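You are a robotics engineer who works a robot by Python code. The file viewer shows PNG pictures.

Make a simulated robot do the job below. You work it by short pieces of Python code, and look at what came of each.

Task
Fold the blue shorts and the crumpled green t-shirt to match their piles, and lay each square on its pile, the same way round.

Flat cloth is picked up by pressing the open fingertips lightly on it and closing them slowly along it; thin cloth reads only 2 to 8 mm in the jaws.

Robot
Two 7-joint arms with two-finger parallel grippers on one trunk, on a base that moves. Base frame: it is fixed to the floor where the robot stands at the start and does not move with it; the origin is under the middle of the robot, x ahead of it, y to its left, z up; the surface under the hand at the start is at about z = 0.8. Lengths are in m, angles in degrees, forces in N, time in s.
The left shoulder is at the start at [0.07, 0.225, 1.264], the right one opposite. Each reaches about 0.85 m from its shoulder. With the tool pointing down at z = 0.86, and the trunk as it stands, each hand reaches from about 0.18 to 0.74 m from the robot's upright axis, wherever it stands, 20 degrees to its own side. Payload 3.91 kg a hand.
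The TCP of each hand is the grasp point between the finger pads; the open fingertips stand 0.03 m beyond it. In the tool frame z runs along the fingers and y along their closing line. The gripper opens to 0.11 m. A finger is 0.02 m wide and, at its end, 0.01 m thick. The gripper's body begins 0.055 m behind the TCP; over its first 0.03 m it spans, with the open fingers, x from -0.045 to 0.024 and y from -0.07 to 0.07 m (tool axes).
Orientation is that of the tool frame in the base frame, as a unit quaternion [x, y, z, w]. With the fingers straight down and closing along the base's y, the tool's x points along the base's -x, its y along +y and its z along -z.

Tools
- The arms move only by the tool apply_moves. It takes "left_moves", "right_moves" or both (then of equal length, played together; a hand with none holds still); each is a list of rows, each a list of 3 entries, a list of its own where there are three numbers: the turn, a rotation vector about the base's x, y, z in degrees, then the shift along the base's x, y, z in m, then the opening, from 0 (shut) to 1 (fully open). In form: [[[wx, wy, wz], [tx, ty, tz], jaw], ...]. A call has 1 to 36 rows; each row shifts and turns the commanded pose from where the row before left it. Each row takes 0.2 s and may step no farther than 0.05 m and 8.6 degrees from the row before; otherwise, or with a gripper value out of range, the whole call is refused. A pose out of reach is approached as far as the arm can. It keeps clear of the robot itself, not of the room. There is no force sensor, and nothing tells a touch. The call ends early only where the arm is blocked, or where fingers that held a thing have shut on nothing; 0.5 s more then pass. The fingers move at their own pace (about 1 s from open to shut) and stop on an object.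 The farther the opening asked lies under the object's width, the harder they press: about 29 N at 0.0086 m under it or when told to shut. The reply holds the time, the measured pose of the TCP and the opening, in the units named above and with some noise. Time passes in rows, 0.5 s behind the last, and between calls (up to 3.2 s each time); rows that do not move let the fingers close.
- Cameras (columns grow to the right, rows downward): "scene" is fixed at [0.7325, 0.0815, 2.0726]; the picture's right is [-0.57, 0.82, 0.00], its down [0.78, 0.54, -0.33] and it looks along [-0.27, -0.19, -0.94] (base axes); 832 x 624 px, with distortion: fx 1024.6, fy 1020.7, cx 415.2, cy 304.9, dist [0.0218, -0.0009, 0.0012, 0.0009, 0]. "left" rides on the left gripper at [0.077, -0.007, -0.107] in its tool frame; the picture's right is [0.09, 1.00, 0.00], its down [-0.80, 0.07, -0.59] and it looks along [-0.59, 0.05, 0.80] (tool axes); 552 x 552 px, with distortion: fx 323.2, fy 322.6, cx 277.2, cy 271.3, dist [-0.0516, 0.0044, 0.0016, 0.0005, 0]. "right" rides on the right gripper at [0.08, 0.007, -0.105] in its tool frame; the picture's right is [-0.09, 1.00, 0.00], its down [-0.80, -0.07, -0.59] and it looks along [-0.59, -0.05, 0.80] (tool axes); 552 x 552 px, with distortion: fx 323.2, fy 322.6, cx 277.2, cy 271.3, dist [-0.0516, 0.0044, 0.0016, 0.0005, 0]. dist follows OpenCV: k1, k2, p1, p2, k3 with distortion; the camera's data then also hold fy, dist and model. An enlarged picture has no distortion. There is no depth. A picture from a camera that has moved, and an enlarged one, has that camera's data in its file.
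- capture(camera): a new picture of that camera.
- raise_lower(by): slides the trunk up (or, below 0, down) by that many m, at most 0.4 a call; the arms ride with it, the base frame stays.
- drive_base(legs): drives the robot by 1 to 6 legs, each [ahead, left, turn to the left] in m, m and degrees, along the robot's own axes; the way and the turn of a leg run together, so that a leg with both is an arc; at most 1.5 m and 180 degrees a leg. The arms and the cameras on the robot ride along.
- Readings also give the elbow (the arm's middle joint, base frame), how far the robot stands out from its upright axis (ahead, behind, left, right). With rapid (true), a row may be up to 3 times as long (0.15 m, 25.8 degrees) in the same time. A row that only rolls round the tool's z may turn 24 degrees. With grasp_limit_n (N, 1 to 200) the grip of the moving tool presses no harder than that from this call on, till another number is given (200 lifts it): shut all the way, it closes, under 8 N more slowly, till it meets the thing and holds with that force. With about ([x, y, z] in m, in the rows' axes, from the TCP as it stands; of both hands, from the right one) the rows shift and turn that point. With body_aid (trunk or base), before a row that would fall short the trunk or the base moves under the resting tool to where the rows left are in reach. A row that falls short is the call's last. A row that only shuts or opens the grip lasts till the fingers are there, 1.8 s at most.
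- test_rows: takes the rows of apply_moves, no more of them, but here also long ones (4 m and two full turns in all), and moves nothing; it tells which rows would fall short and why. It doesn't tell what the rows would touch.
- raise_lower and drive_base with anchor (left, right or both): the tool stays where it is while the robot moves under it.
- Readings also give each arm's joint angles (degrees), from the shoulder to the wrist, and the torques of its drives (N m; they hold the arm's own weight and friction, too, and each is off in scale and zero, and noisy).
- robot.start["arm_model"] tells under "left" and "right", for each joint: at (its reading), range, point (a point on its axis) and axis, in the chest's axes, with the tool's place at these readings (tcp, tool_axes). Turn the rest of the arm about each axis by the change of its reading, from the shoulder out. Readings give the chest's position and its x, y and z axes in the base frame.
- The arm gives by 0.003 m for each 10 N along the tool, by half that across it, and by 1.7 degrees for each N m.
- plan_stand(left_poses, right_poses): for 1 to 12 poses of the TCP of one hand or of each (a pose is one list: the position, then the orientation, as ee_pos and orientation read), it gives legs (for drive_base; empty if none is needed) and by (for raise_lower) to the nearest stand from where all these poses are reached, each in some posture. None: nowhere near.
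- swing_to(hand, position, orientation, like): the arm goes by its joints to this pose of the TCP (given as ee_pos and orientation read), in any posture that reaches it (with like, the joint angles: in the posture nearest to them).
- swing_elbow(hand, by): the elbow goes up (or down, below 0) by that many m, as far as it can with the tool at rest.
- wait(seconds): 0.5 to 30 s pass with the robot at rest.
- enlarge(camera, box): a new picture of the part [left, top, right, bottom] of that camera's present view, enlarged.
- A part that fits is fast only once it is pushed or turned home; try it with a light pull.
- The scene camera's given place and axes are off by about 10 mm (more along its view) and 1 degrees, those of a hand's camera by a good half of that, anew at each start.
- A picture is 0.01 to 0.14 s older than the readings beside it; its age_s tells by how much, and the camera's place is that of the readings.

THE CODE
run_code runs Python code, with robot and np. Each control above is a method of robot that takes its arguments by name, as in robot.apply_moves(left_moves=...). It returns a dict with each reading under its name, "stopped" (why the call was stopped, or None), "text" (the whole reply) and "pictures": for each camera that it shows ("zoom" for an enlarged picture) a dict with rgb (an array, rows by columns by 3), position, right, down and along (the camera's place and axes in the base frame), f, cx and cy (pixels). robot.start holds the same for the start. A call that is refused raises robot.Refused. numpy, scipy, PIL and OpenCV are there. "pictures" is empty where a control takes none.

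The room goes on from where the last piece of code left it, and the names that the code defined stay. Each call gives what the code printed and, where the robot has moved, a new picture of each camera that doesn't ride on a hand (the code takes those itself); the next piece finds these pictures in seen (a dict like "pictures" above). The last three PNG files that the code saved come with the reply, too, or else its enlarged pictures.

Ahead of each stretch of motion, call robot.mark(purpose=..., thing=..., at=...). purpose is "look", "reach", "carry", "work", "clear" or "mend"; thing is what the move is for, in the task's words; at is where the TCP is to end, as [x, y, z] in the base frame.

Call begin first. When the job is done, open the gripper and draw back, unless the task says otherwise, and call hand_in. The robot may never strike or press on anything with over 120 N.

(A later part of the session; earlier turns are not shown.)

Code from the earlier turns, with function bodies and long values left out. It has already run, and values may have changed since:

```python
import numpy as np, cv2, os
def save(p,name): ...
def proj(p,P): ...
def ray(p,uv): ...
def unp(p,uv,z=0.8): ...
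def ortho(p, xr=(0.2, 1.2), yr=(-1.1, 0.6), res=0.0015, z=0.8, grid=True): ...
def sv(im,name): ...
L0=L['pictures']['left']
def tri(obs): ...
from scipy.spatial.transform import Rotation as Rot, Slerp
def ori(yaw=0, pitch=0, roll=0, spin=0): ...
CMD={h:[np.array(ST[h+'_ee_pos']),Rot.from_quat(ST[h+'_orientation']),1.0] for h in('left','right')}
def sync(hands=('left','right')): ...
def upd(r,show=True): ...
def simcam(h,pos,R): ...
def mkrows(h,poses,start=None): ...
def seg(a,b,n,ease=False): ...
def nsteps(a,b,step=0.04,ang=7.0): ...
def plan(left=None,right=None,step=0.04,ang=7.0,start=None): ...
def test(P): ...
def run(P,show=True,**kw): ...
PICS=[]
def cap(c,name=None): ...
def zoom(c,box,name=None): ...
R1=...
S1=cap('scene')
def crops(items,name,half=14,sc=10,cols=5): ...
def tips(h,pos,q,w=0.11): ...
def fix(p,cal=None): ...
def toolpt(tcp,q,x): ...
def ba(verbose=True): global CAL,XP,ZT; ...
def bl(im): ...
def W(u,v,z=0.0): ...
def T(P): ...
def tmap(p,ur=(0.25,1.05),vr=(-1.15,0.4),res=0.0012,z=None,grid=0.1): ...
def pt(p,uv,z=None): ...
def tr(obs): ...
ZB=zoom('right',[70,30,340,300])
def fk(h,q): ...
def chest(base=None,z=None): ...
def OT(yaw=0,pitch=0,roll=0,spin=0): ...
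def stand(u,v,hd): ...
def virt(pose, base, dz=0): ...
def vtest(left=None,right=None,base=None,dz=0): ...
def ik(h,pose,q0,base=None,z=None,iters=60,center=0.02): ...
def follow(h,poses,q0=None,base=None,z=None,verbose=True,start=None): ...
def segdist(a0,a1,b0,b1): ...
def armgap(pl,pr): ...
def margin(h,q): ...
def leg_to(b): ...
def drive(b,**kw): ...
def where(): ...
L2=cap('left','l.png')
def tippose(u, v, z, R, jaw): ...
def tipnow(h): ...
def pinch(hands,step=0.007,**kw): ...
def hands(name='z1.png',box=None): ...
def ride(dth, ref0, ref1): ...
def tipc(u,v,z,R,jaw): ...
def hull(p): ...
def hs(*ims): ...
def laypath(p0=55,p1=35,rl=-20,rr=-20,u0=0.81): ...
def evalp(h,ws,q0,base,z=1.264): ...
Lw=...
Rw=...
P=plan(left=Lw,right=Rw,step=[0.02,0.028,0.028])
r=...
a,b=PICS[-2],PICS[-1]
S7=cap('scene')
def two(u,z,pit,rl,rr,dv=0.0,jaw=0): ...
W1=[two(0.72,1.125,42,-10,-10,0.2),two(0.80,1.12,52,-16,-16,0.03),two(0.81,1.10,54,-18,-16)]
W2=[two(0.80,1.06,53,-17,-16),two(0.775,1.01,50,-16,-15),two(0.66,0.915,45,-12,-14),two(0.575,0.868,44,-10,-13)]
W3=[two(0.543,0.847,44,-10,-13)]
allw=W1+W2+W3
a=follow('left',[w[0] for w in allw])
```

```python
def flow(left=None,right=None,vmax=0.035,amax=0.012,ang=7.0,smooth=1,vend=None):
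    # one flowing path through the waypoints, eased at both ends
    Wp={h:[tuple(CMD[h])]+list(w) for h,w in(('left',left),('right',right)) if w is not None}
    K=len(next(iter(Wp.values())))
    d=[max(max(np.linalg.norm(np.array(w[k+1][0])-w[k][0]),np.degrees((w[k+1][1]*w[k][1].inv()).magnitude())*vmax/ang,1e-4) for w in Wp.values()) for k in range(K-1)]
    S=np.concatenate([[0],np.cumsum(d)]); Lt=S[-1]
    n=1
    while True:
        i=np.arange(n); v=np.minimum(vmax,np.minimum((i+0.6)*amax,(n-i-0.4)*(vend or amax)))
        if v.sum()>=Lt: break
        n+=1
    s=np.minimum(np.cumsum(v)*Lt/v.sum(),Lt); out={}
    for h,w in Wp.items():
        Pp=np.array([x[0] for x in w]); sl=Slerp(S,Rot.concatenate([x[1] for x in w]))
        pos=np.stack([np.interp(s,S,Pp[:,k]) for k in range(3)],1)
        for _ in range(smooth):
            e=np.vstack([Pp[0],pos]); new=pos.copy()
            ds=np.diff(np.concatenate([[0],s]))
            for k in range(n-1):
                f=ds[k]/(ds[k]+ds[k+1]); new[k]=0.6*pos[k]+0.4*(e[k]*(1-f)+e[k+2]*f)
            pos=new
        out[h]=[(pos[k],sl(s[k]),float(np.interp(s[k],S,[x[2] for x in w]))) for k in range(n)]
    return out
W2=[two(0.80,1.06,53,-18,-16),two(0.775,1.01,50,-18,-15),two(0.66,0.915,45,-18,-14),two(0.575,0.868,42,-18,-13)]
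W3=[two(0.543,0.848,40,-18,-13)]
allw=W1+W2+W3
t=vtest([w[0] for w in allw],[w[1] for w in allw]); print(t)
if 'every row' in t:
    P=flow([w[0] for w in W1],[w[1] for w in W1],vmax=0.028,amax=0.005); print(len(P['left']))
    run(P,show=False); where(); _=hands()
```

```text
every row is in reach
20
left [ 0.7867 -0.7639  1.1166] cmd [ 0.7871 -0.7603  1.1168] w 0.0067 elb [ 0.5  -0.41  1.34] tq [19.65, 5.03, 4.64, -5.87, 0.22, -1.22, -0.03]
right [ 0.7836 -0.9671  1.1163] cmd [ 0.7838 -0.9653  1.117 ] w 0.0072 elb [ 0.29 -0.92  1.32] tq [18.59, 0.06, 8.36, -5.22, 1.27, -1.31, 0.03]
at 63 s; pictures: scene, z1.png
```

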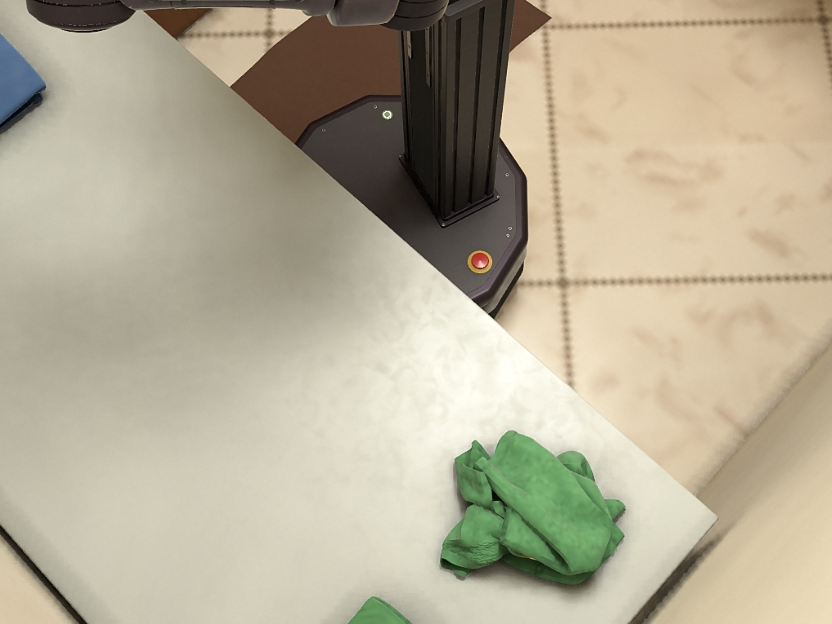

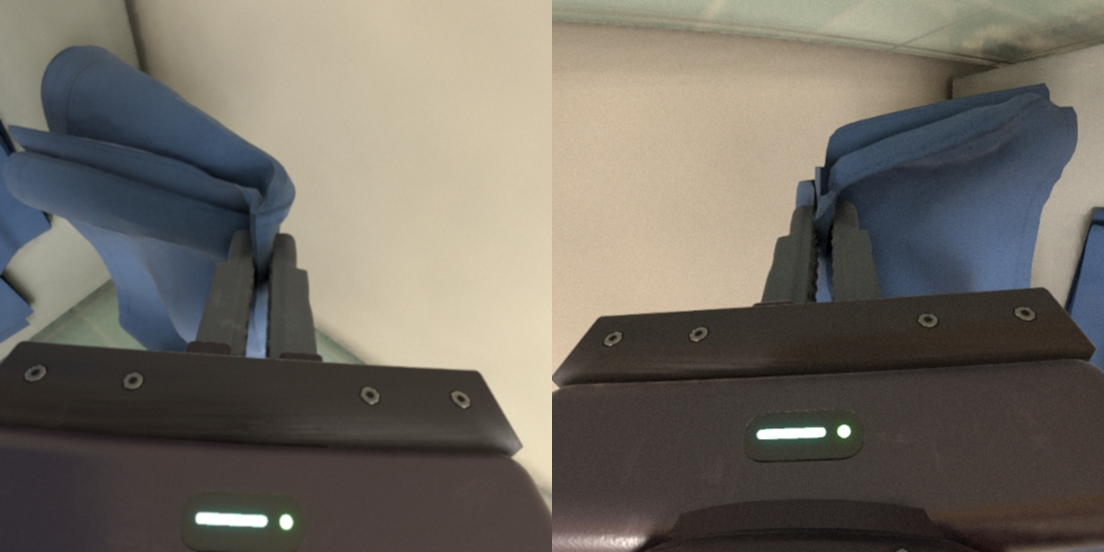

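```python
a=cap('left'); b=cap('right'); sv(np.hstack([a['rgb'],b['rgb']]),'z0.png')
print(tipnow('left'),tipnow('right'))
for z in(0.90,0.92): print(z,'inner hems',pt(a,[[9,126],[8,170]],z).tolist(),'outer',pt(b,[[494,84],[524,110]],z).tolist())
print('waist',pt(a,[[75,47]],0.85))
P=flow([w[0] for w in W2[:3]],[w[1] for w in W2[:3]],vmax=0.02,amax=0.006); print(len(P['left']))
run(P,show=False); where(); _=hands()
```

```text
[ 0.812  -0.7649  1.0981] [ 0.809  -0.9667  1.098 ]
0.9 inner hems [[0.7811, -0.7737, 0.9], [0.7649, -0.8008, 0.9]] outer [[0.796, -1.0436, 0.9], [0.774, -1.023, 0.9]]
0.92 inner hems [[0.7772, -0.7642, 0.92], [0.7623, -0.7892, 0.92]] outer [[0.7873, -1.0411, 0.92], [0.7668, -1.022, 0.92]]
waist [[ 0.8661 -0.7598  0.85  ]]
16
left [ 0.6396 -0.7633  0.9351] cmd [ 0.64   -0.7604  0.9352] w 0.0067 elb [ 0.51 -0.41  1.24] tq [16.06, 1.02, 6.83, -1.69, -0.17, -0.88, -0.05]
right [ 0.6362 -0.9673  0.9349] cmd [ 0.6365 -0.9664  0.9356] w 0.0072 elb [ 0.2  -0.97  1.26] tq [14.38, 1.99, 9.03, -2.2, 1.06, -1.11, 0.09]
at 67 s; pictures: scene, z0.png, z1.png
```

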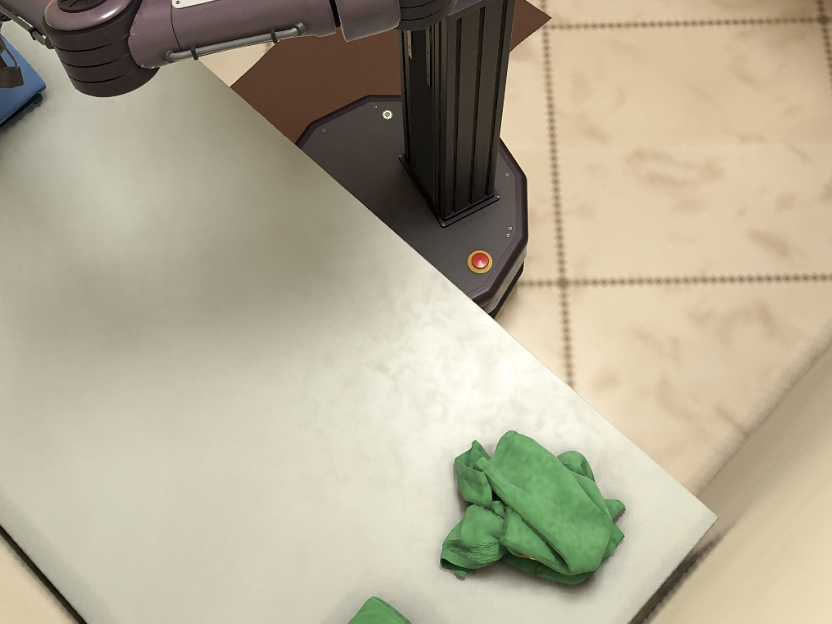

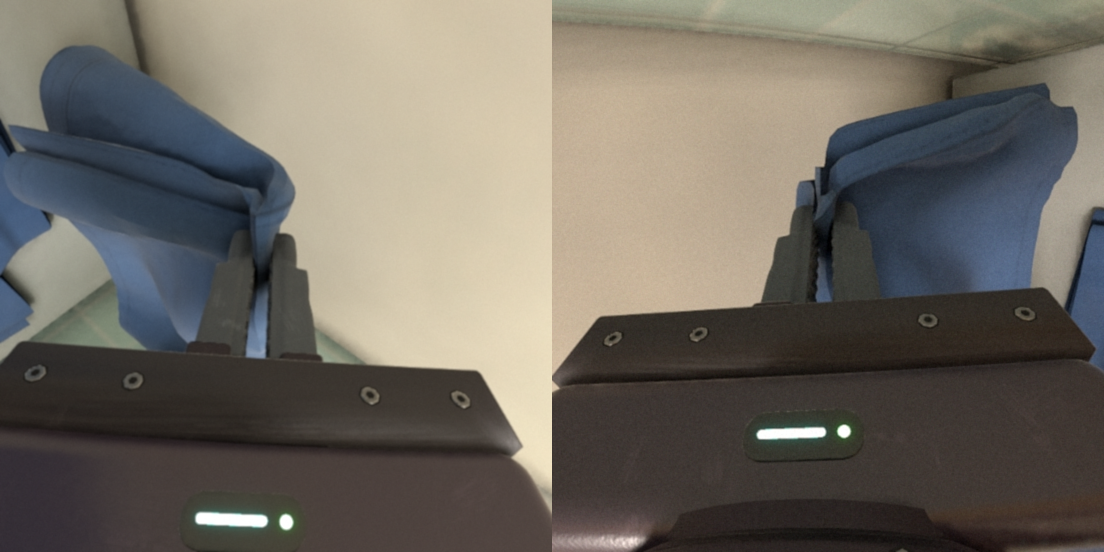

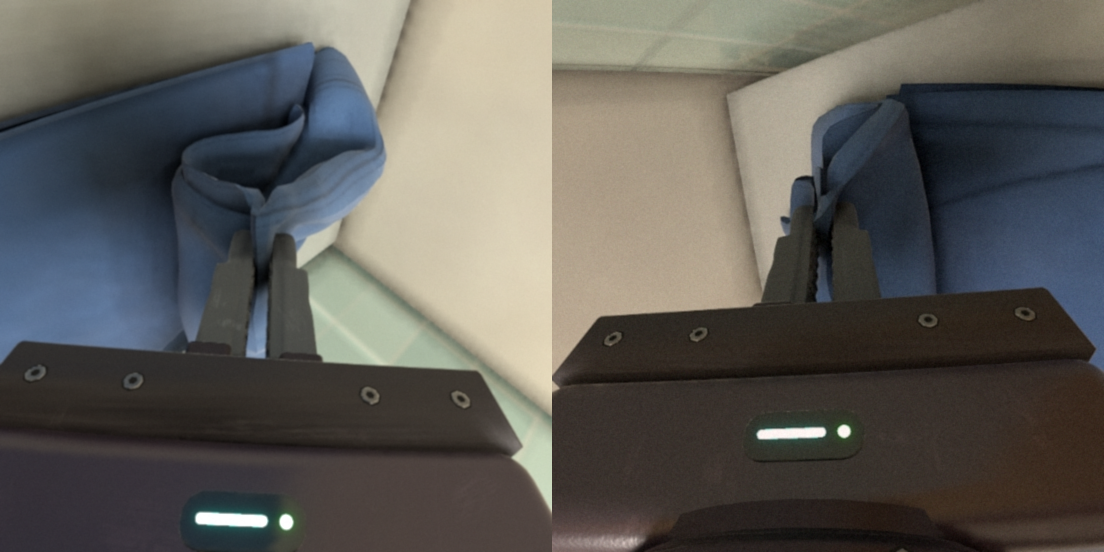

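```python
a=zoom('left',[160,20,400,260],'z0.png')
P=flow([W2[3][0]],[W2[3][1]],vmax=0.018,amax=0.007)
run(P,show=False); where(); a,b=hands(); print(tipnow('left'),tipnow('right'))
```

```text
left [ 0.5576 -0.7629  0.8893] cmd [ 0.5561 -0.7604  0.8892] w 0.0067 elb [ 0.49 -0.42  1.2 ] tq [14.03, -2.07, 7.36, 0.46, 0.04, -0.5, -0.02]
right [ 0.5528 -0.9676  0.889 ] cmd [ 0.5526 -0.9669  0.8897] w 0.0072 elb [ 0.15 -0.98  1.25] tq [10.73, 3.1, 8.34, -0.94, 1.08, -1.05, 0.06]
[ 0.5786 -0.764   0.8661] [ 0.574  -0.9657  0.866 ]
at 69 s; pictures: scene, z0.png, z1.png
```

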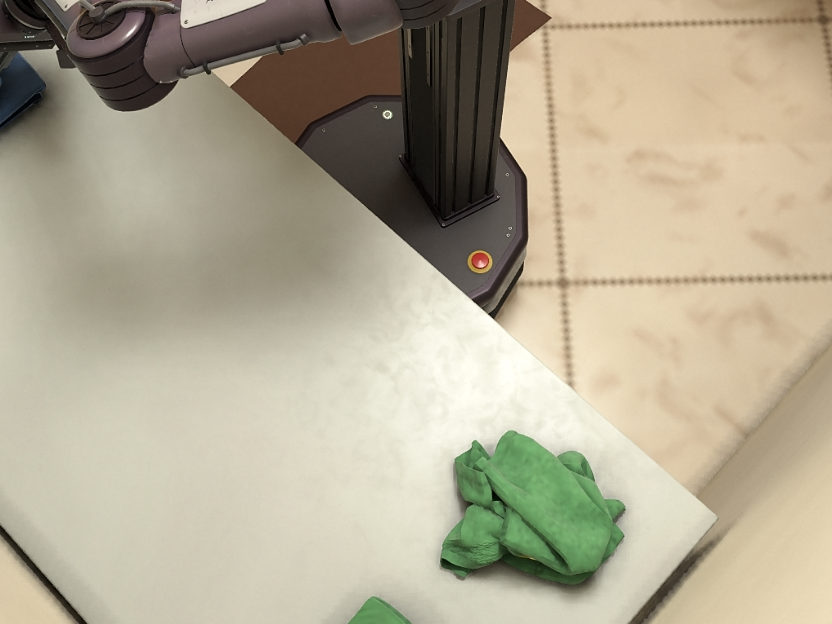

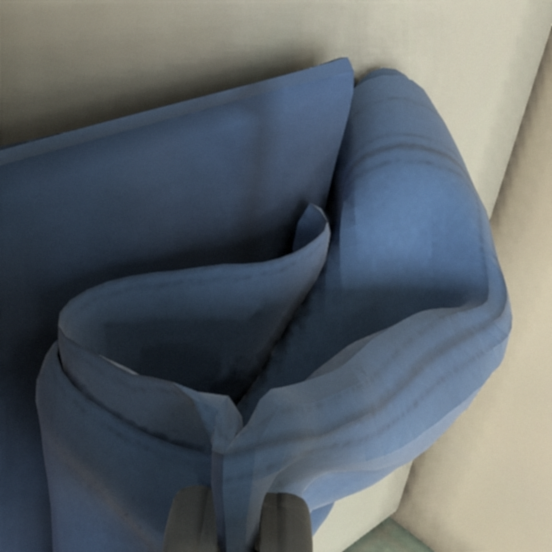

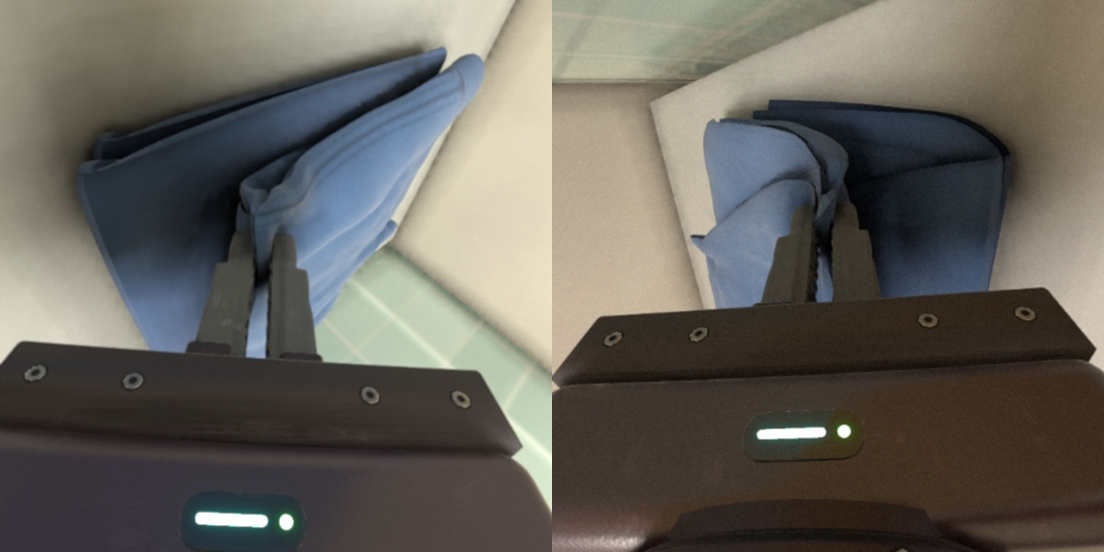

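```python
print('pile far-left',tr([(R1,(328,186)),(L2,(137,184)),(a,(444,48))]))
print('pile near-left',tr([(S1,(45.3,86)),(R1,(174,59)),(a,(83,166))]))
print('pile near-right',tr([(ZB,(33,347)),(b,(453,153))]))
print('pile leg',tr([(ZB,(246,459)),(b,(201,112))]),tr([(ZB,(225,461)),(b,(218,101))]))
for z in(0.825,0.84): print(z,'our waist-left',pt(a,[[476,55]],z).tolist(),'our leg outer',pt(b,[[156,121]],z).tolist(),'waist right',pt(b,[[140,236]],z).tolist())
for z in(0.86,0.875): print(z,'our fold-left',pt(a,[[243,183],[258,205]],z).tolist())
A=zoom('left',[200,20,520,340]); B=zoom('right',[110,70,350,310]); sv(hs(A['rgb'],B['rgb']),'z1.png')
```

```text
pile far-left (array([ 0.7886, -0.7325,  0.8196]), [[0.1, -0.6], [-0.1, 0.6], [-0.4, 0.3]])
pile near-left (array([ 0.5229, -0.7261,  0.8269]), [[0.5, 0.7], [1.0, -0.2], [0.2, 5.8]])
pile near-right (array([ 0.5054, -1.0021,  0.8239]), [[-2.6, -2.4], [-5.9, -1.0]])
pile leg (array([ 0.7143, -1.0405,  0.8026]), [[-0.2, -2.2], [-2.7, -1.0]]) (array([ 0.6939, -1.0481,  0.8047]), [[-1.2, -7.4], [-9.4, -3.4]])
0.825 our waist-left [[0.8444, -0.7443, 0.825]] our leg outer [[0.7493, -1.0373, 0.825]] waist right [[0.8528, -0.9154, 0.825]]
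0.84 our waist-left [[0.802, -0.7321, 0.84]] our leg outer [[0.7205, -1.0351, 0.84]] waist right [[0.8137, -0.9253, 0.84]]
0.86 our fold-left [[0.5711, -0.7328, 0.86], [0.5792, -0.7491, 0.86]]
0.875 our fold-left [[0.5602, -0.7176, 0.875], [0.5668, -0.7309, 0.875]]
at 69 s; pictures: z1.png
```

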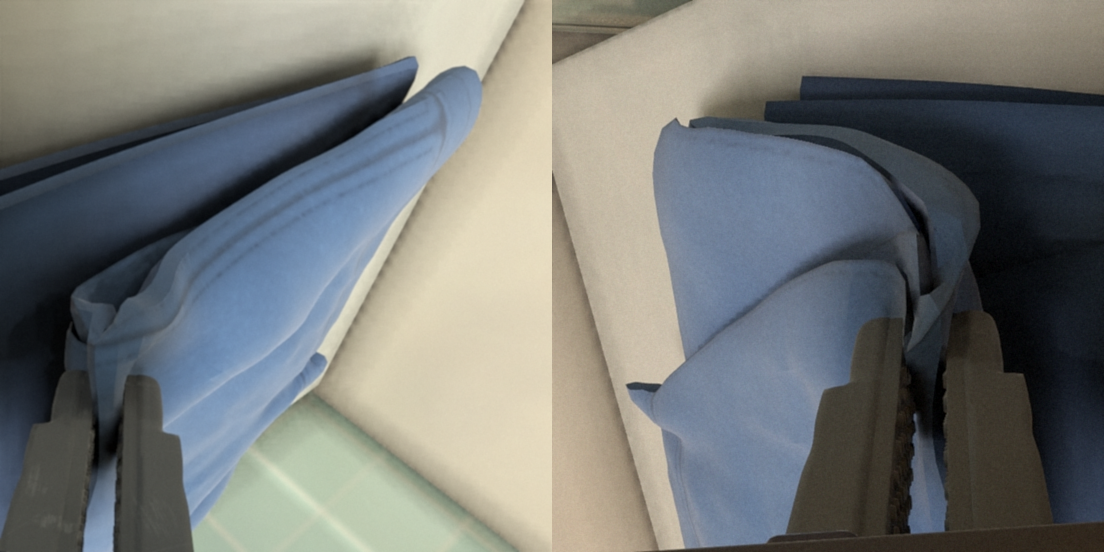

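```python
F=two(0.541,0.846,42,-18,-13,0.002)
def back(p,d,jaw,extra=(0,0,0)): return (p[0]-p[1].apply([0,0,d])+W(*extra),p[1],jaw)
G1=[back(p,0.002,0.24,(0,0,0.002)) for p in F]; G2=[back(p,0.045,0.26,(-0.008,0,0)) for p in F]
G3=[(W(0.53,-0.71,0.99),OT(-1,25,-12,-90),0.3),(W(0.53,-0.92,0.99),OT(-1,25,-12,90),0.3)]
t=vtest([F[0],G1[0],G2[0],G3[0]],[F[1],G1[1],G2[1],G3[1]]); print(t)
_=follow('right',[F[1],G2[1],G3[1]])
```

```text
every row is in reach
   right [ 0.52 -0.96  0.87] err 0.000 0.0 worst 0.000 [  82.   75. -123.  102.   -7.  -26.   -1.] elb [ 0.13 -0.98  1.24] j5 [ 0.35 -0.94  1.06]
   right [ 0.48 -0.95  0.9 ] err 0.000 0.0 worst 0.000 [  85.   86. -122.  113.  -11.  -28.   -5.] elb [ 0.08 -0.97  1.25] j5 [ 0.31 -0.93  1.09]
   right [ 0.53 -0.92  0.99] err 0.000 0.0 worst 0.000 [  99.   70. -108.  109.  -61.  -21.   22.] elb [ 0.16 -0.97  1.28] j5 [ 0.43 -0.89  1.23]
at 69 s; pictures: scene
```

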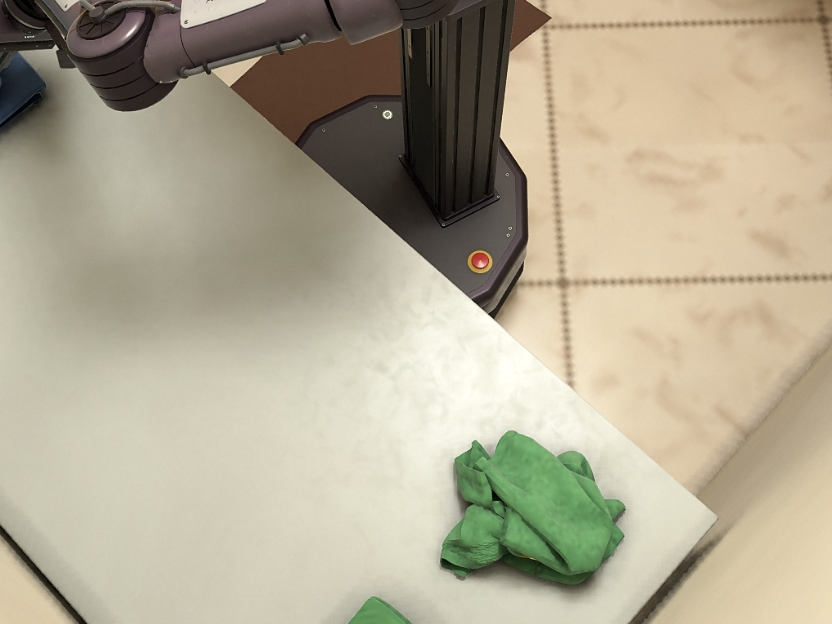

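```python
run(flow([F[0]],[F[1]],vmax=0.014,amax=0.007),show=False); where(); a,b=hands(); print(tipnow('left'),tipnow('right'))
```

```text
left [ 0.5238 -0.7607  0.8685] cmd [ 0.5221 -0.7584  0.8672] w 0.0067 elb [ 0.48 -0.42  1.17] tq [11.22, -4.21, 6.59, 1.98, -0.12, -0.13, 0.01]
right [ 0.5197 -0.9659  0.8683] cmd [ 0.5186 -0.9649  0.8677] w 0.0072 elb [ 0.13 -0.98  1.24] tq [7.97, 3.69, 6.17, -0.22, 0.68, -0.9, 0.04]
[ 0.545  -0.7618  0.8454] [ 0.541  -0.9639  0.8454]
at 70 s; pictures: scene, z1.png
```

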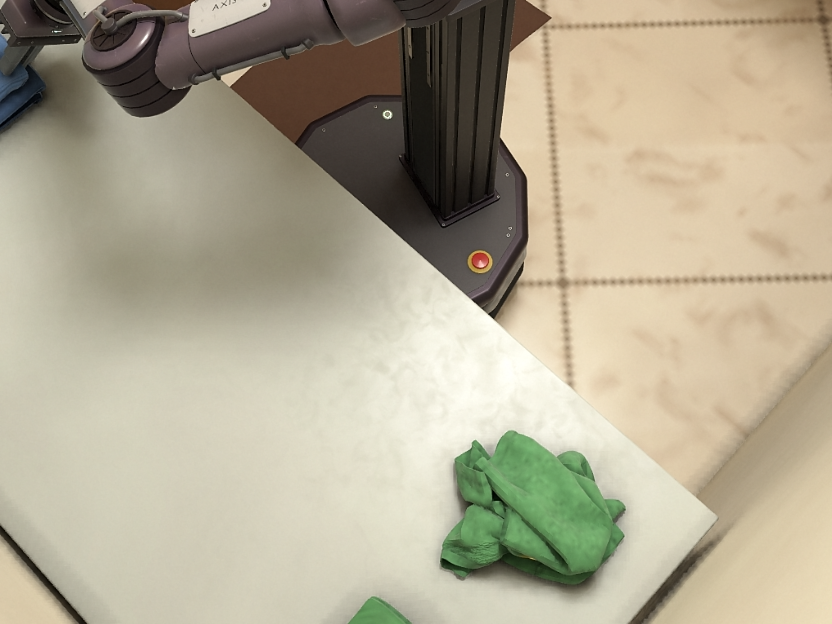

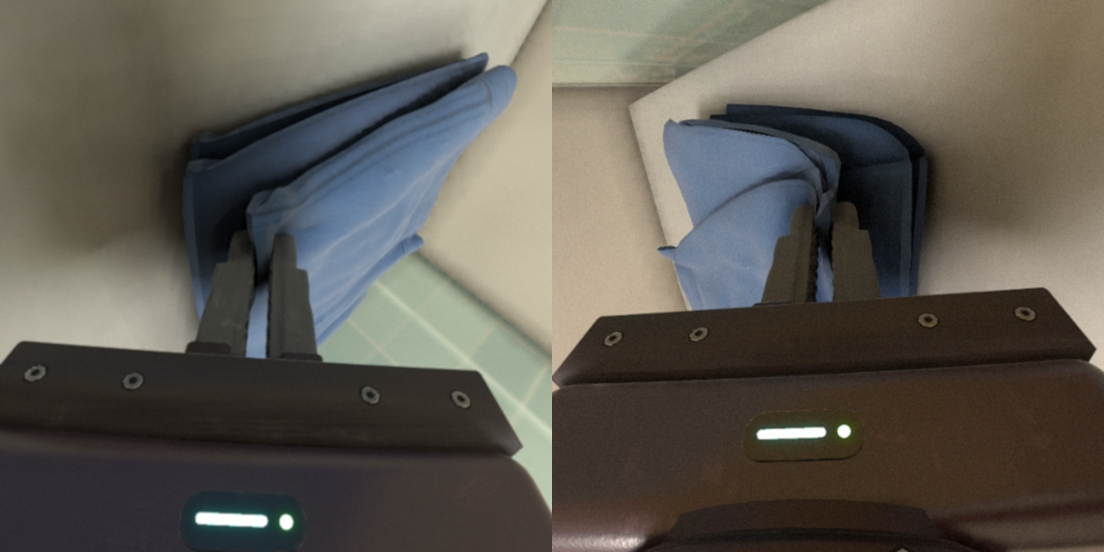

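```python
F2=[(F[0][0]+W(-0.005,0,0),F[0][1],0),(F[1][0]+W(-0.009,0,0),F[1][1],0)]
G1=[back(p,0.002,0.24,(0,0,0.002)) for p in F2]; G2=[back(p,0.045,0.26,(-0.006,0,0)) for p in F2]
robot.mark(purpose='clear',thing='blue shorts',at=G3[0][0].tolist())
P1=plan([F2[0]],[F2[1]]); CM={'left':F2[0],'right':F2[1]}
P={h:[F2[i],(F2[i][0],F2[i][1],0.24),G1[i]]+seg(G1[i],G2[i],3)+seg(G2[i],G3[i],4) for i,h in enumerate(('left','right'))}
r=test(P)
if 'every row' in r['text']:
    run(P,show=False); where(); a,b=hands()
```

```text
every row is in reach
left [ 0.5302 -0.7098  0.989 ] cmd [ 0.53 -0.71  0.99] w 0.0327 elb [ 0.52 -0.38  1.24] tq [14.3, -0.76, 8.69, 0.64, 0.22, -0.51, -0.03]
right [ 0.5291 -0.9224  0.9886] cmd [ 0.53 -0.92  0.99] w 0.0321 elb [ 0.16 -0.97  1.28] tq [11.37, -0.72, 8.81, -0.06, 0.6, -0.4, 0.0]
at 75 s; pictures: scene, z1.png
```

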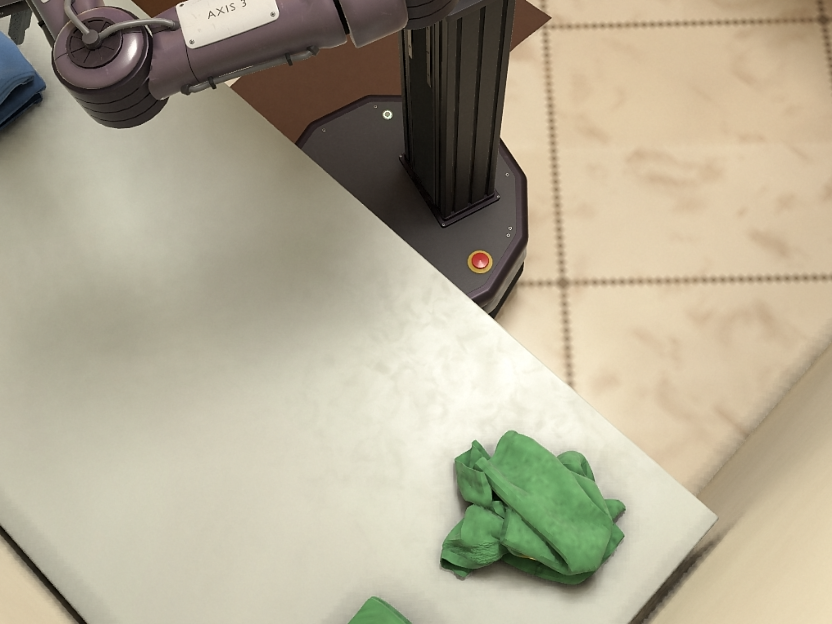

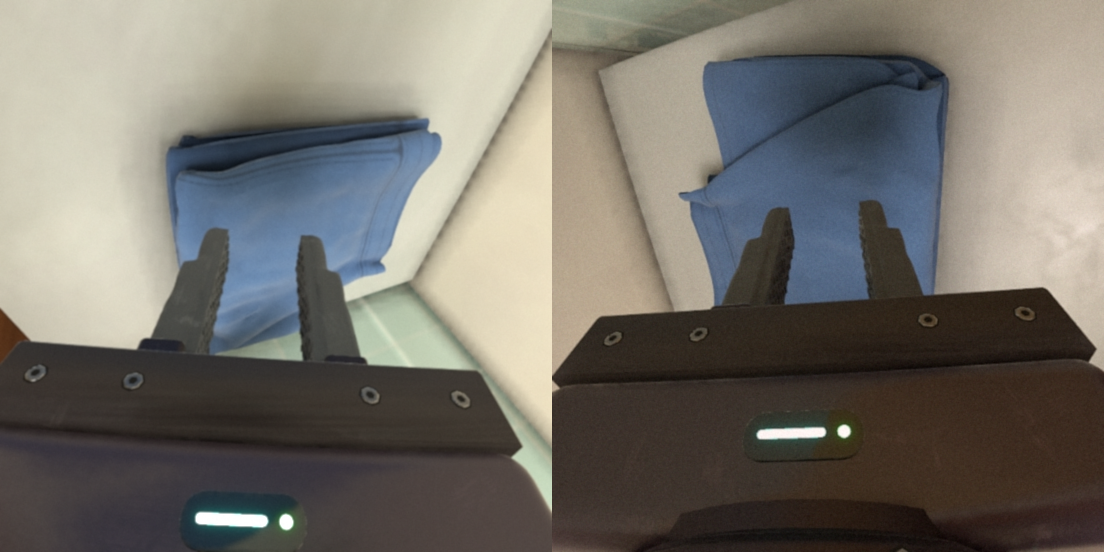

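```python
A=zoom('left',[150,80,460,390]); B=zoom('right',[100,30,420,350]); sv(hs(A['rgb'],B['rgb']),'z1.png')
a=cap('left'); b=cap('right'); S8=cap('scene')
def overlay(im,pts,ur,vr,res,col=(255,255,0)):
    q=np.array([[(vr[1]-v)/res,(ur[1]-u)/res] for u,v in pts]).round().astype(np.int32); cv2.polylines(im,[q],True,col,1); return im
PB=[(0.523,-0.727),(0.787,-0.732),(0.782,-0.923),(0.742,-0.923),(0.71,-0.942),(0.712,-1.035),(0.56,-1.018),(0.507,-1.0)]
kw=dict(ur=(0.45,0.87),vr=(-1.1,-0.68),res=0.0008)
sv(hs(*[overlay(tmap(p,z=0.845,grid=0.05,**kw),PB,**kw) for p in(a,b)]),'z2.png')
zoom('scene',[0,10,130,140],'z3.png')
print('waist-left',tr([(a,(437,134)),(a,(437.01,134.01))])[0] if False else '', 'waist peak',tr([(a,(385,269)),(b,(127,194))]),'near-left',tr([(a,(178,172)),(S8,(30,72))]))
```

```text
waist-left  waist peak (array([ 0.7751, -0.9233,  0.8602]), [[-0.5, -0.2], [-0.7, 0.1]]) near-left (array([ 0.5247, -0.7396,  0.8483]), [[4.1, 5.2], [3.3, 1.4]])
at 75 s; pictures: z1.png, z2.png, z3.png
```

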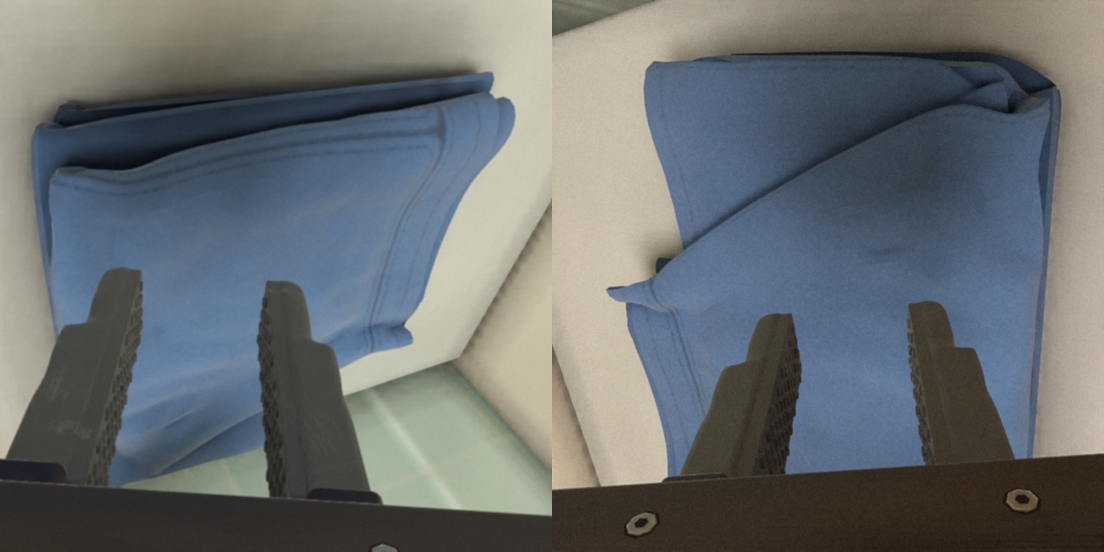

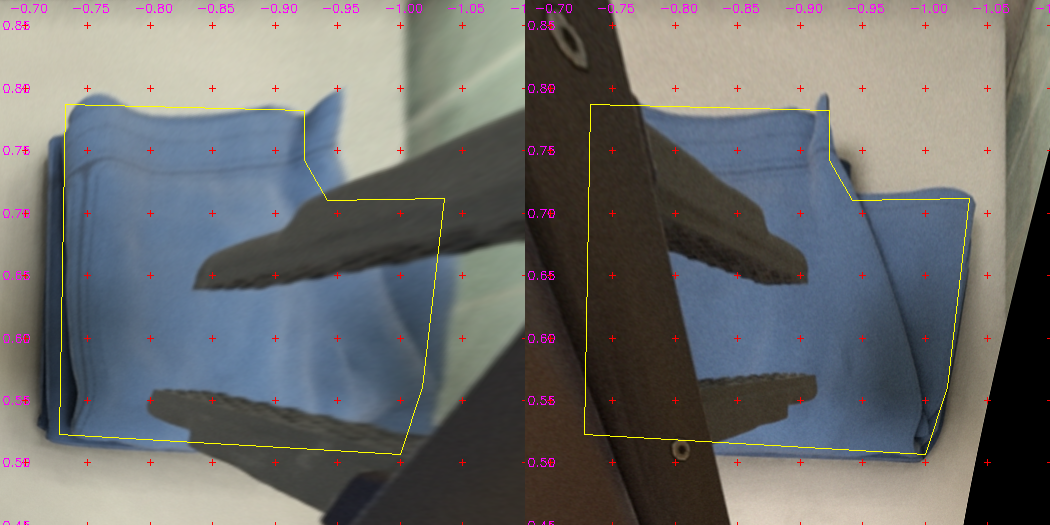

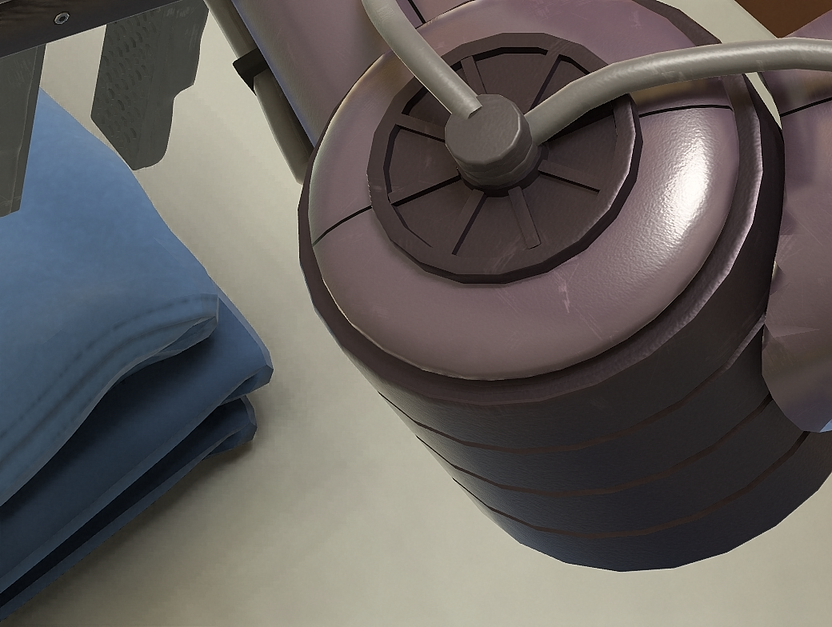

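```python
A=zoom('left',[330,220,420,310]); B=zoom('right',[110,150,200,240]); sv(hs(A['rgb'],B['rgb']),'z1.png')
ZS1=zoom('scene',[430,415,640,600],'z2.png')
sv(tmap(ZS1,ur=(0.36,0.66),vr=(0.01,0.33),res=0.0004,z=0.83,grid=0.05),'z3.png')
```

```text
at 75 s; pictures: z1.png, z2.png, z3.png
```

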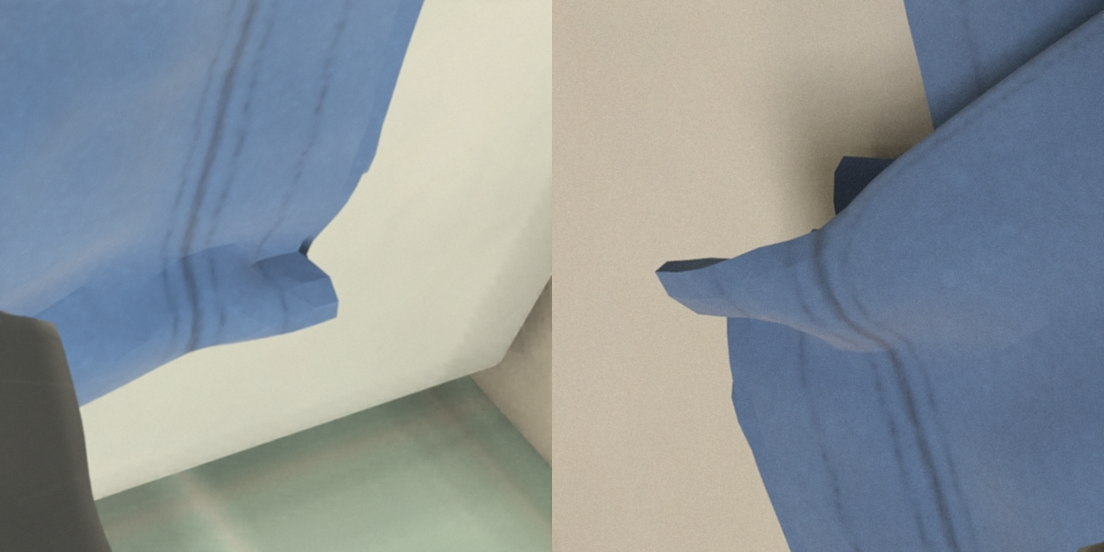

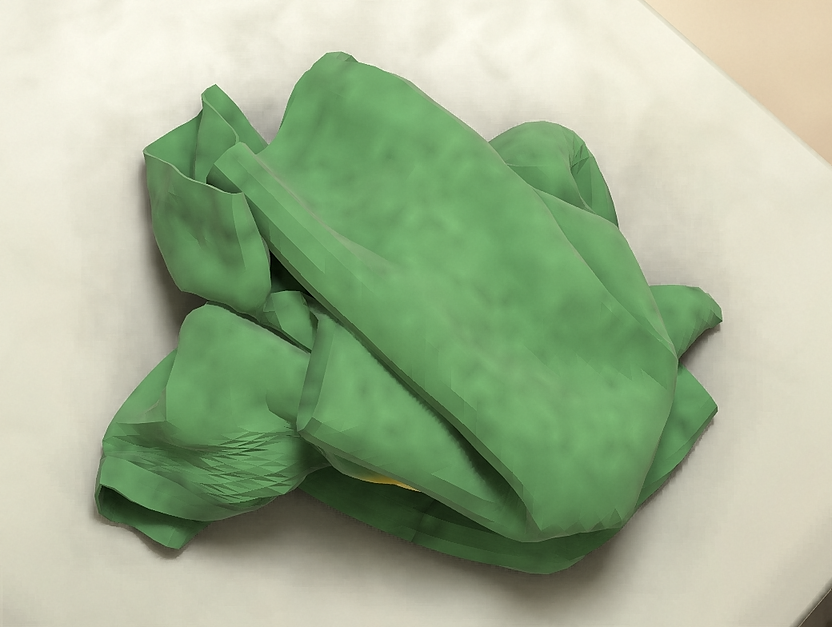

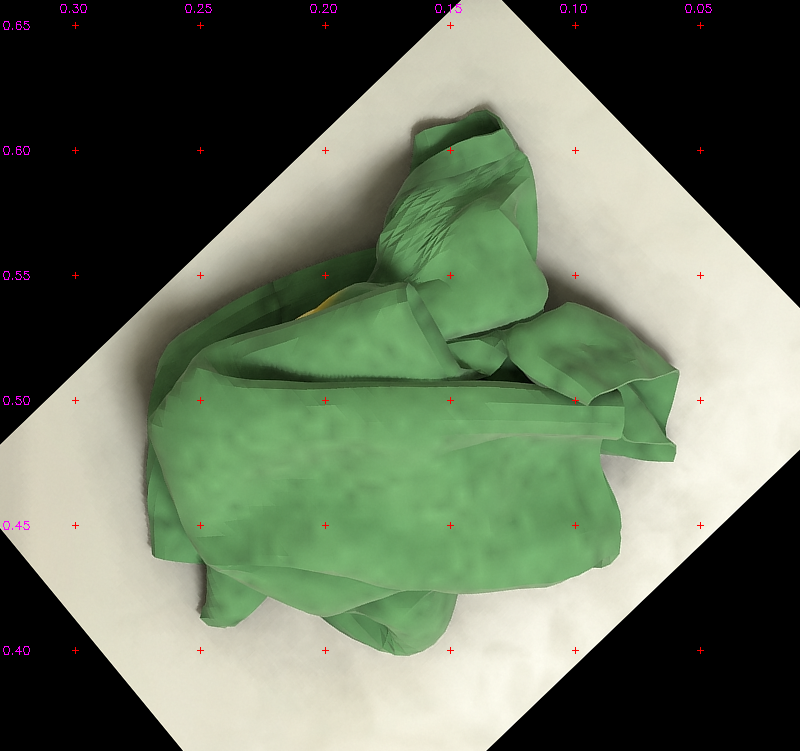

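```python
def crop(p,box,sc=4,step=20):
    x0,y0,x1,y1=box
    M=np.array([[sc,0,-x0*sc],[0,sc,-y0*sc]],float)
    t=cv2.warpAffine(p['rgb'],M,(int((x1-x0)*sc),int((y1-y0)*sc)),flags=cv2.INTER_CUBIC)
    for x in range(int(np.ceil(x0/step))*step,x1,step): cv2.line(t,(int((x-x0)*sc),0),(int((x-x0)*sc),6),(255,0,0),1); cv2.putText(t,str(x),(int((x-x0)*sc)-10,18),0,0.4,(255,0,0),1)
    for y in range(int(np.ceil(y0/step))*step,y1,step): cv2.line(t,(0,int((y-y0)*sc)),(6,int((y-y0)*sc)),(255,0,0),1); cv2.putText(t,str(y),(8,int((y-y0)*sc)+4),0,0.4,(255,0,0),1)
    return t
sv(crop(L0,(280,40,500,240),4.5),'z1.png')
A=zoom('scene',[490,490,590,590],'z2.png'); B=zoom('scene',[450,430,550,530],'z3.png')
```

```text
at 75 s; pictures: z1.png, z2.png, z3.png
```

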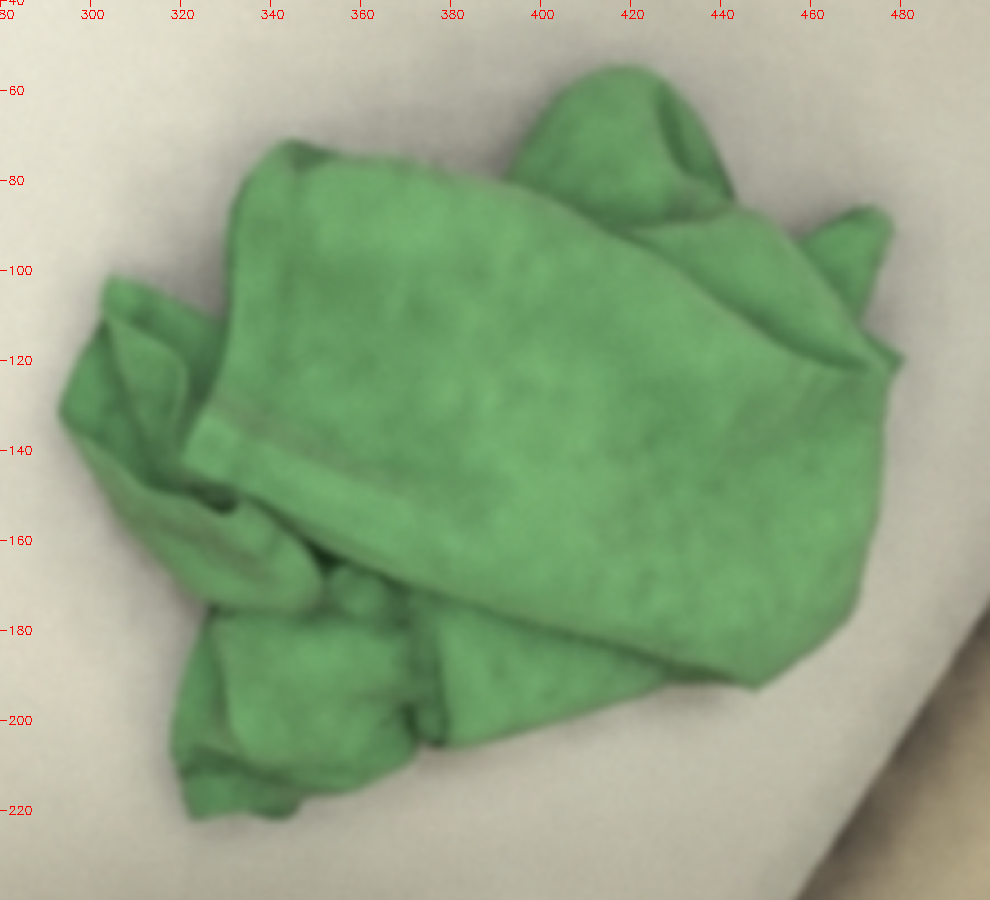

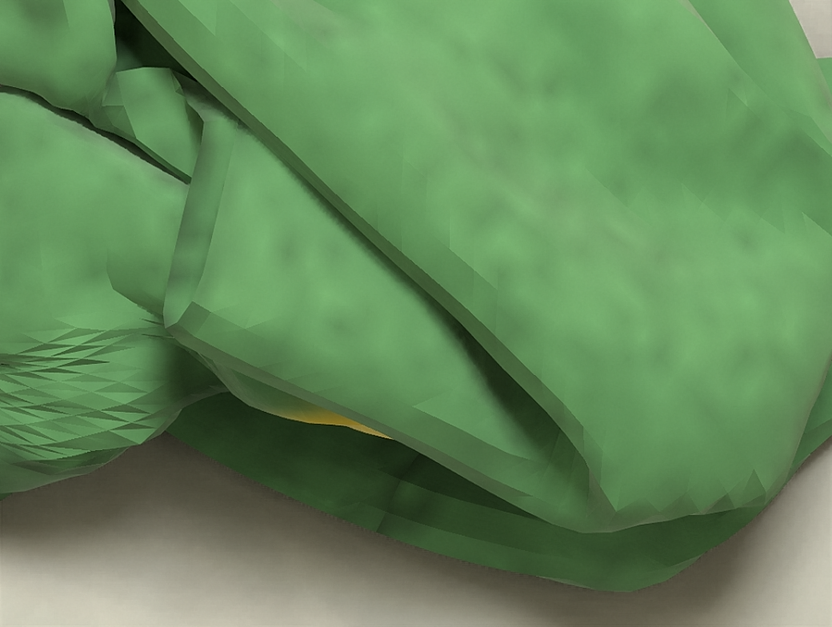

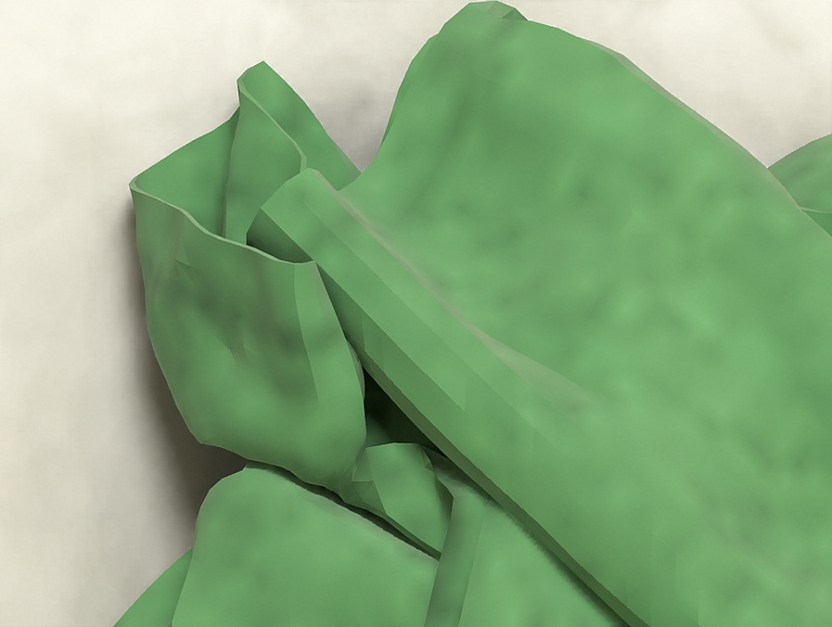

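```python
print('A',tr([(ZS1,(238,145)),(L0,(327,132))]),tr([(ZS1,(212,175)),(L0,(321,143))]))
print('B',tr([(ZS1,(298,428)),(L0,(378,205))]))
print('near-right',tr([(ZS1,(335,52)),(L0,(345,71))]))
print('cuff',tr([(ZS1,(143,152)),(L0,(293,131))]),tr([(ZS1,(215,85)),(L0,(305,101))]))
print('left far',tr([(ZS1,(540,538)),(L0,(448,193))]),'tips',tr([(ZS1,(718,410)),(L0,(481,120))]))
print('wall left floor',pt(S8,[[700,492],[830,345]],0.0))
for st in((0.08,-0.22,10),(0.06,-0.25,20),(0.05,-0.2,10)):
    b4=stand(*st); print(st)
    Lw=[(W(0.52,0.12,1.03),OT(0,10,10,-60),0.6),tipc(0.495,0.095,0.85,OT(0,0,0,-90),0.4)]
    Rw=[(W(0.50,-0.12,1.0),OT(0,0,20,90),0.6)]
    _=follow('left',Lw,base=b4,z=1.264); _=follow('right',Rw,base=b4,z=1.264)
```

```text
A (array([0.4911, 0.0847, 0.8551]), [[-0.6, -0.0], [0.2, -0.1]]) (array([0.5046, 0.0841, 0.8481]), [[-2.4, -0.3], [0.8, -0.3]])
B (array([0.5506, 0.1678, 0.8653]), [[0.9, -0.0], [-0.3, 0.1]])
near-right (array([0.4346, 0.0857, 0.8288]), [[4.9, -0.6], [-1.6, 1.1]])
cuff (array([0.5089, 0.0552, 0.8056]), [[-3.3, -0.8], [1.0, -0.3]]) (array([0.473 , 0.0582, 0.8115]), [[-2.7, -0.4], [0.9, -0.3]])
left far (array([0.5185, 0.252 , 0.847 ]), [[-1.9, 0.4], [0.5, -0.3]]) tips (array([0.4339, 0.27  , 0.8018]), [[-5.4, 2.5], [1.7, -1.3]])
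wall left floor [[ 0.0818  0.3628  0.    ]
 [-0.3525  0.3643  0.    ]]
(0.08, -0.22, 10)
   left [0.52 0.12 1.03] err 0.000 0.0 worst 0.000 [ 110.   50. -111.  108.  -82.   -4.   78.] elb [0.27 0.26 1.33] j5 [0.48 0.08 1.29]
   left [0.5  0.1  0.88] err 0.000 0.0 worst 0.000 [  94.   46. -118.   99.  -64.   -1.   41.] elb [0.29 0.25 1.27] j5 [0.5  0.1  1.14]
   right [ 0.5  -0.12  1.  ] err 0.000 0.0 worst 0.000 [ 91.  26. -94. 107. -66.  -0.  90.] elb [ 0.48 -0.49  1.27] j5 [ 0.5  -0.21  1.25]
(0.06, -0.25, 20)
   left [0.52 0.12 1.03] err 0.000 0.0 worst 0.000 [ 102.   35. -103.   91.  -82.   -4.   66.] elb [0.23 0.22 1.31] j5 [0.48 0.08 1.29]
   left [0.5  0.1  0.88] err 0.000 0.0 worst 0.000 [  89.   31. -112.   81.  -68.    3.   31.] elb [0.25 0.21 1.25] j5 [0.49 0.09 1.14]
   right [ 0.5  -0.12  1.  ] err 0.000 0.0 worst 0.000 [ 91.  35. -95. 108. -66.  -1.  93.] elb [ 0.5  -0.5   1.27] j5 [ 0.5  -0.21  1.25]
(0.05, -0.2, 10)
   left [0.52 0.12 1.03] err 0.000 0.0 worst 0.000 [ 107.   44. -109.  102.  -82.   -3.   78.] elb [0.26 0.26 1.33] j5 [0.48 0.08 1.29]
   left [0.5  0.1  0.88] err 0.000 0.0 worst 0.000 [  92.   40. -116.   92.  -65.    1.   42.] elb [0.29 0.25 1.26] j5 [0.49 0.09 1.14]
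   right [ 0.5  -0.12  1.  ] err 0.000 0.0 worst 0.000 [ 91.  30. -95. 104. -66.   2.  85.] elb [ 0.45 -0.49  1.27] j5 [ 0.5  -0.21  1.25]
at 75 s; pictures: none, as the robot has not moved
```

```python
Lw=[(W(0.56,-0.35,1.03),OT(0,15,0,-70),0.4),(W(0.52,0.09,0.99),OT(0,0,12,-90),0.45)]
Rw=[(W(0.54,-0.70,1.02),OT(0,10,5,90),0.5),(W(0.50,-0.30,1.0),OT(0,0,28,90),0.6)]
print(vtest(Lw+[tipc(0.497,0.11,0.84,OT(0,0,12,-90),0.4)],Rw+[Rw[-1]]))
_=follow('left',Lw+[tipc(0.497,0.11,0.84,OT(0,0,12,-90),0.4),(W(0.5,0.05,1.2),OT(0,30,12,-90),0),(W(0.55,-0.15,1.4),OT(0,60,0,-90),0)]); _=follow('right',Rw)
c=simcam('right',*Rw[-1][:2]); print(proj(c,np.array([W(0.5,0.085,0.85),W(0.43,0.2,0.8),W(0.6,0.14,0.82)])).round())
c=simcam('left',*Lw[-1][:2]); print(proj(c,np.array([W(0.5,0.085,0.85),W(0.43,0.2,0.8),W(0.6,0.14,0.82)])).round())
```

```text
left hand would fall short: row 2, 3 (row 2: joint 3, 5 at its end (1 is at the shoulder); short by 0.318 m and 20.0 degrees; another posture of the arm reaches the last pose; with body_aid the robot looks for a place from which the rows are in reach)
   left [ 0.56 -0.35  1.03] err 0.000 0.0 worst 0.000 [ 112.   56. -109.  134.  -82.   -7.  114.] elb [ 0.49 -0.07  1.33] j5 [ 0.5  -0.35  1.29]
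   left [0.52 0.09 0.99] err 0.000 0.0 worst 0.072 [ 57. 117. -75. 105. -74.  -2.   9.] elb [0.25 0.05 1.33] j5 [0.52 0.04 1.25]
   left [0.5  0.1  0.87] err 0.000 0.0 worst 0.000 [ 52. 109. -94.  99. -51.  -6.   9.] elb [0.28 0.05 1.31] j5 [0.5  0.06 1.13]
   left [0.5  0.05 1.2 ] err 0.000 0.0 worst 0.000 [ 75. 145. -52. 127. -76.  12.  13.] elb [ 0.1  -0.    1.34] j5 [ 0.37 -0.02  1.42]
   left [ 0.55 -0.15  1.4 ] err 0.000 0.0 worst 0.000 [ 67. 133.  -3. 135. -73.  23.  53.] elb [0.15 0.02 1.37] j5 [ 0.31 -0.17  1.51]
   right [ 0.54 -0.7   1.02] err 0.000 0.0 worst 0.000 [ 100.   42. -100.  110.  -74.    2.   50.] elb [ 0.29 -0.92  1.3 ] j5 [ 0.49 -0.72  1.28]
   right [ 0.5 -0.3  1. ] err 0.000 0.0 worst 0.000 [ 88.  -9. -94.  88. -59.   3.  80.] elb [ 0.43 -0.7   1.25] j5 [ 0.5  -0.42  1.23]
[[291. 290.]
 [326. 286.]
 [239. 290.]]
[[249. 202.]
 [175.  44.]
 [373. 140.]]
at 75 s; pictures: scene
```

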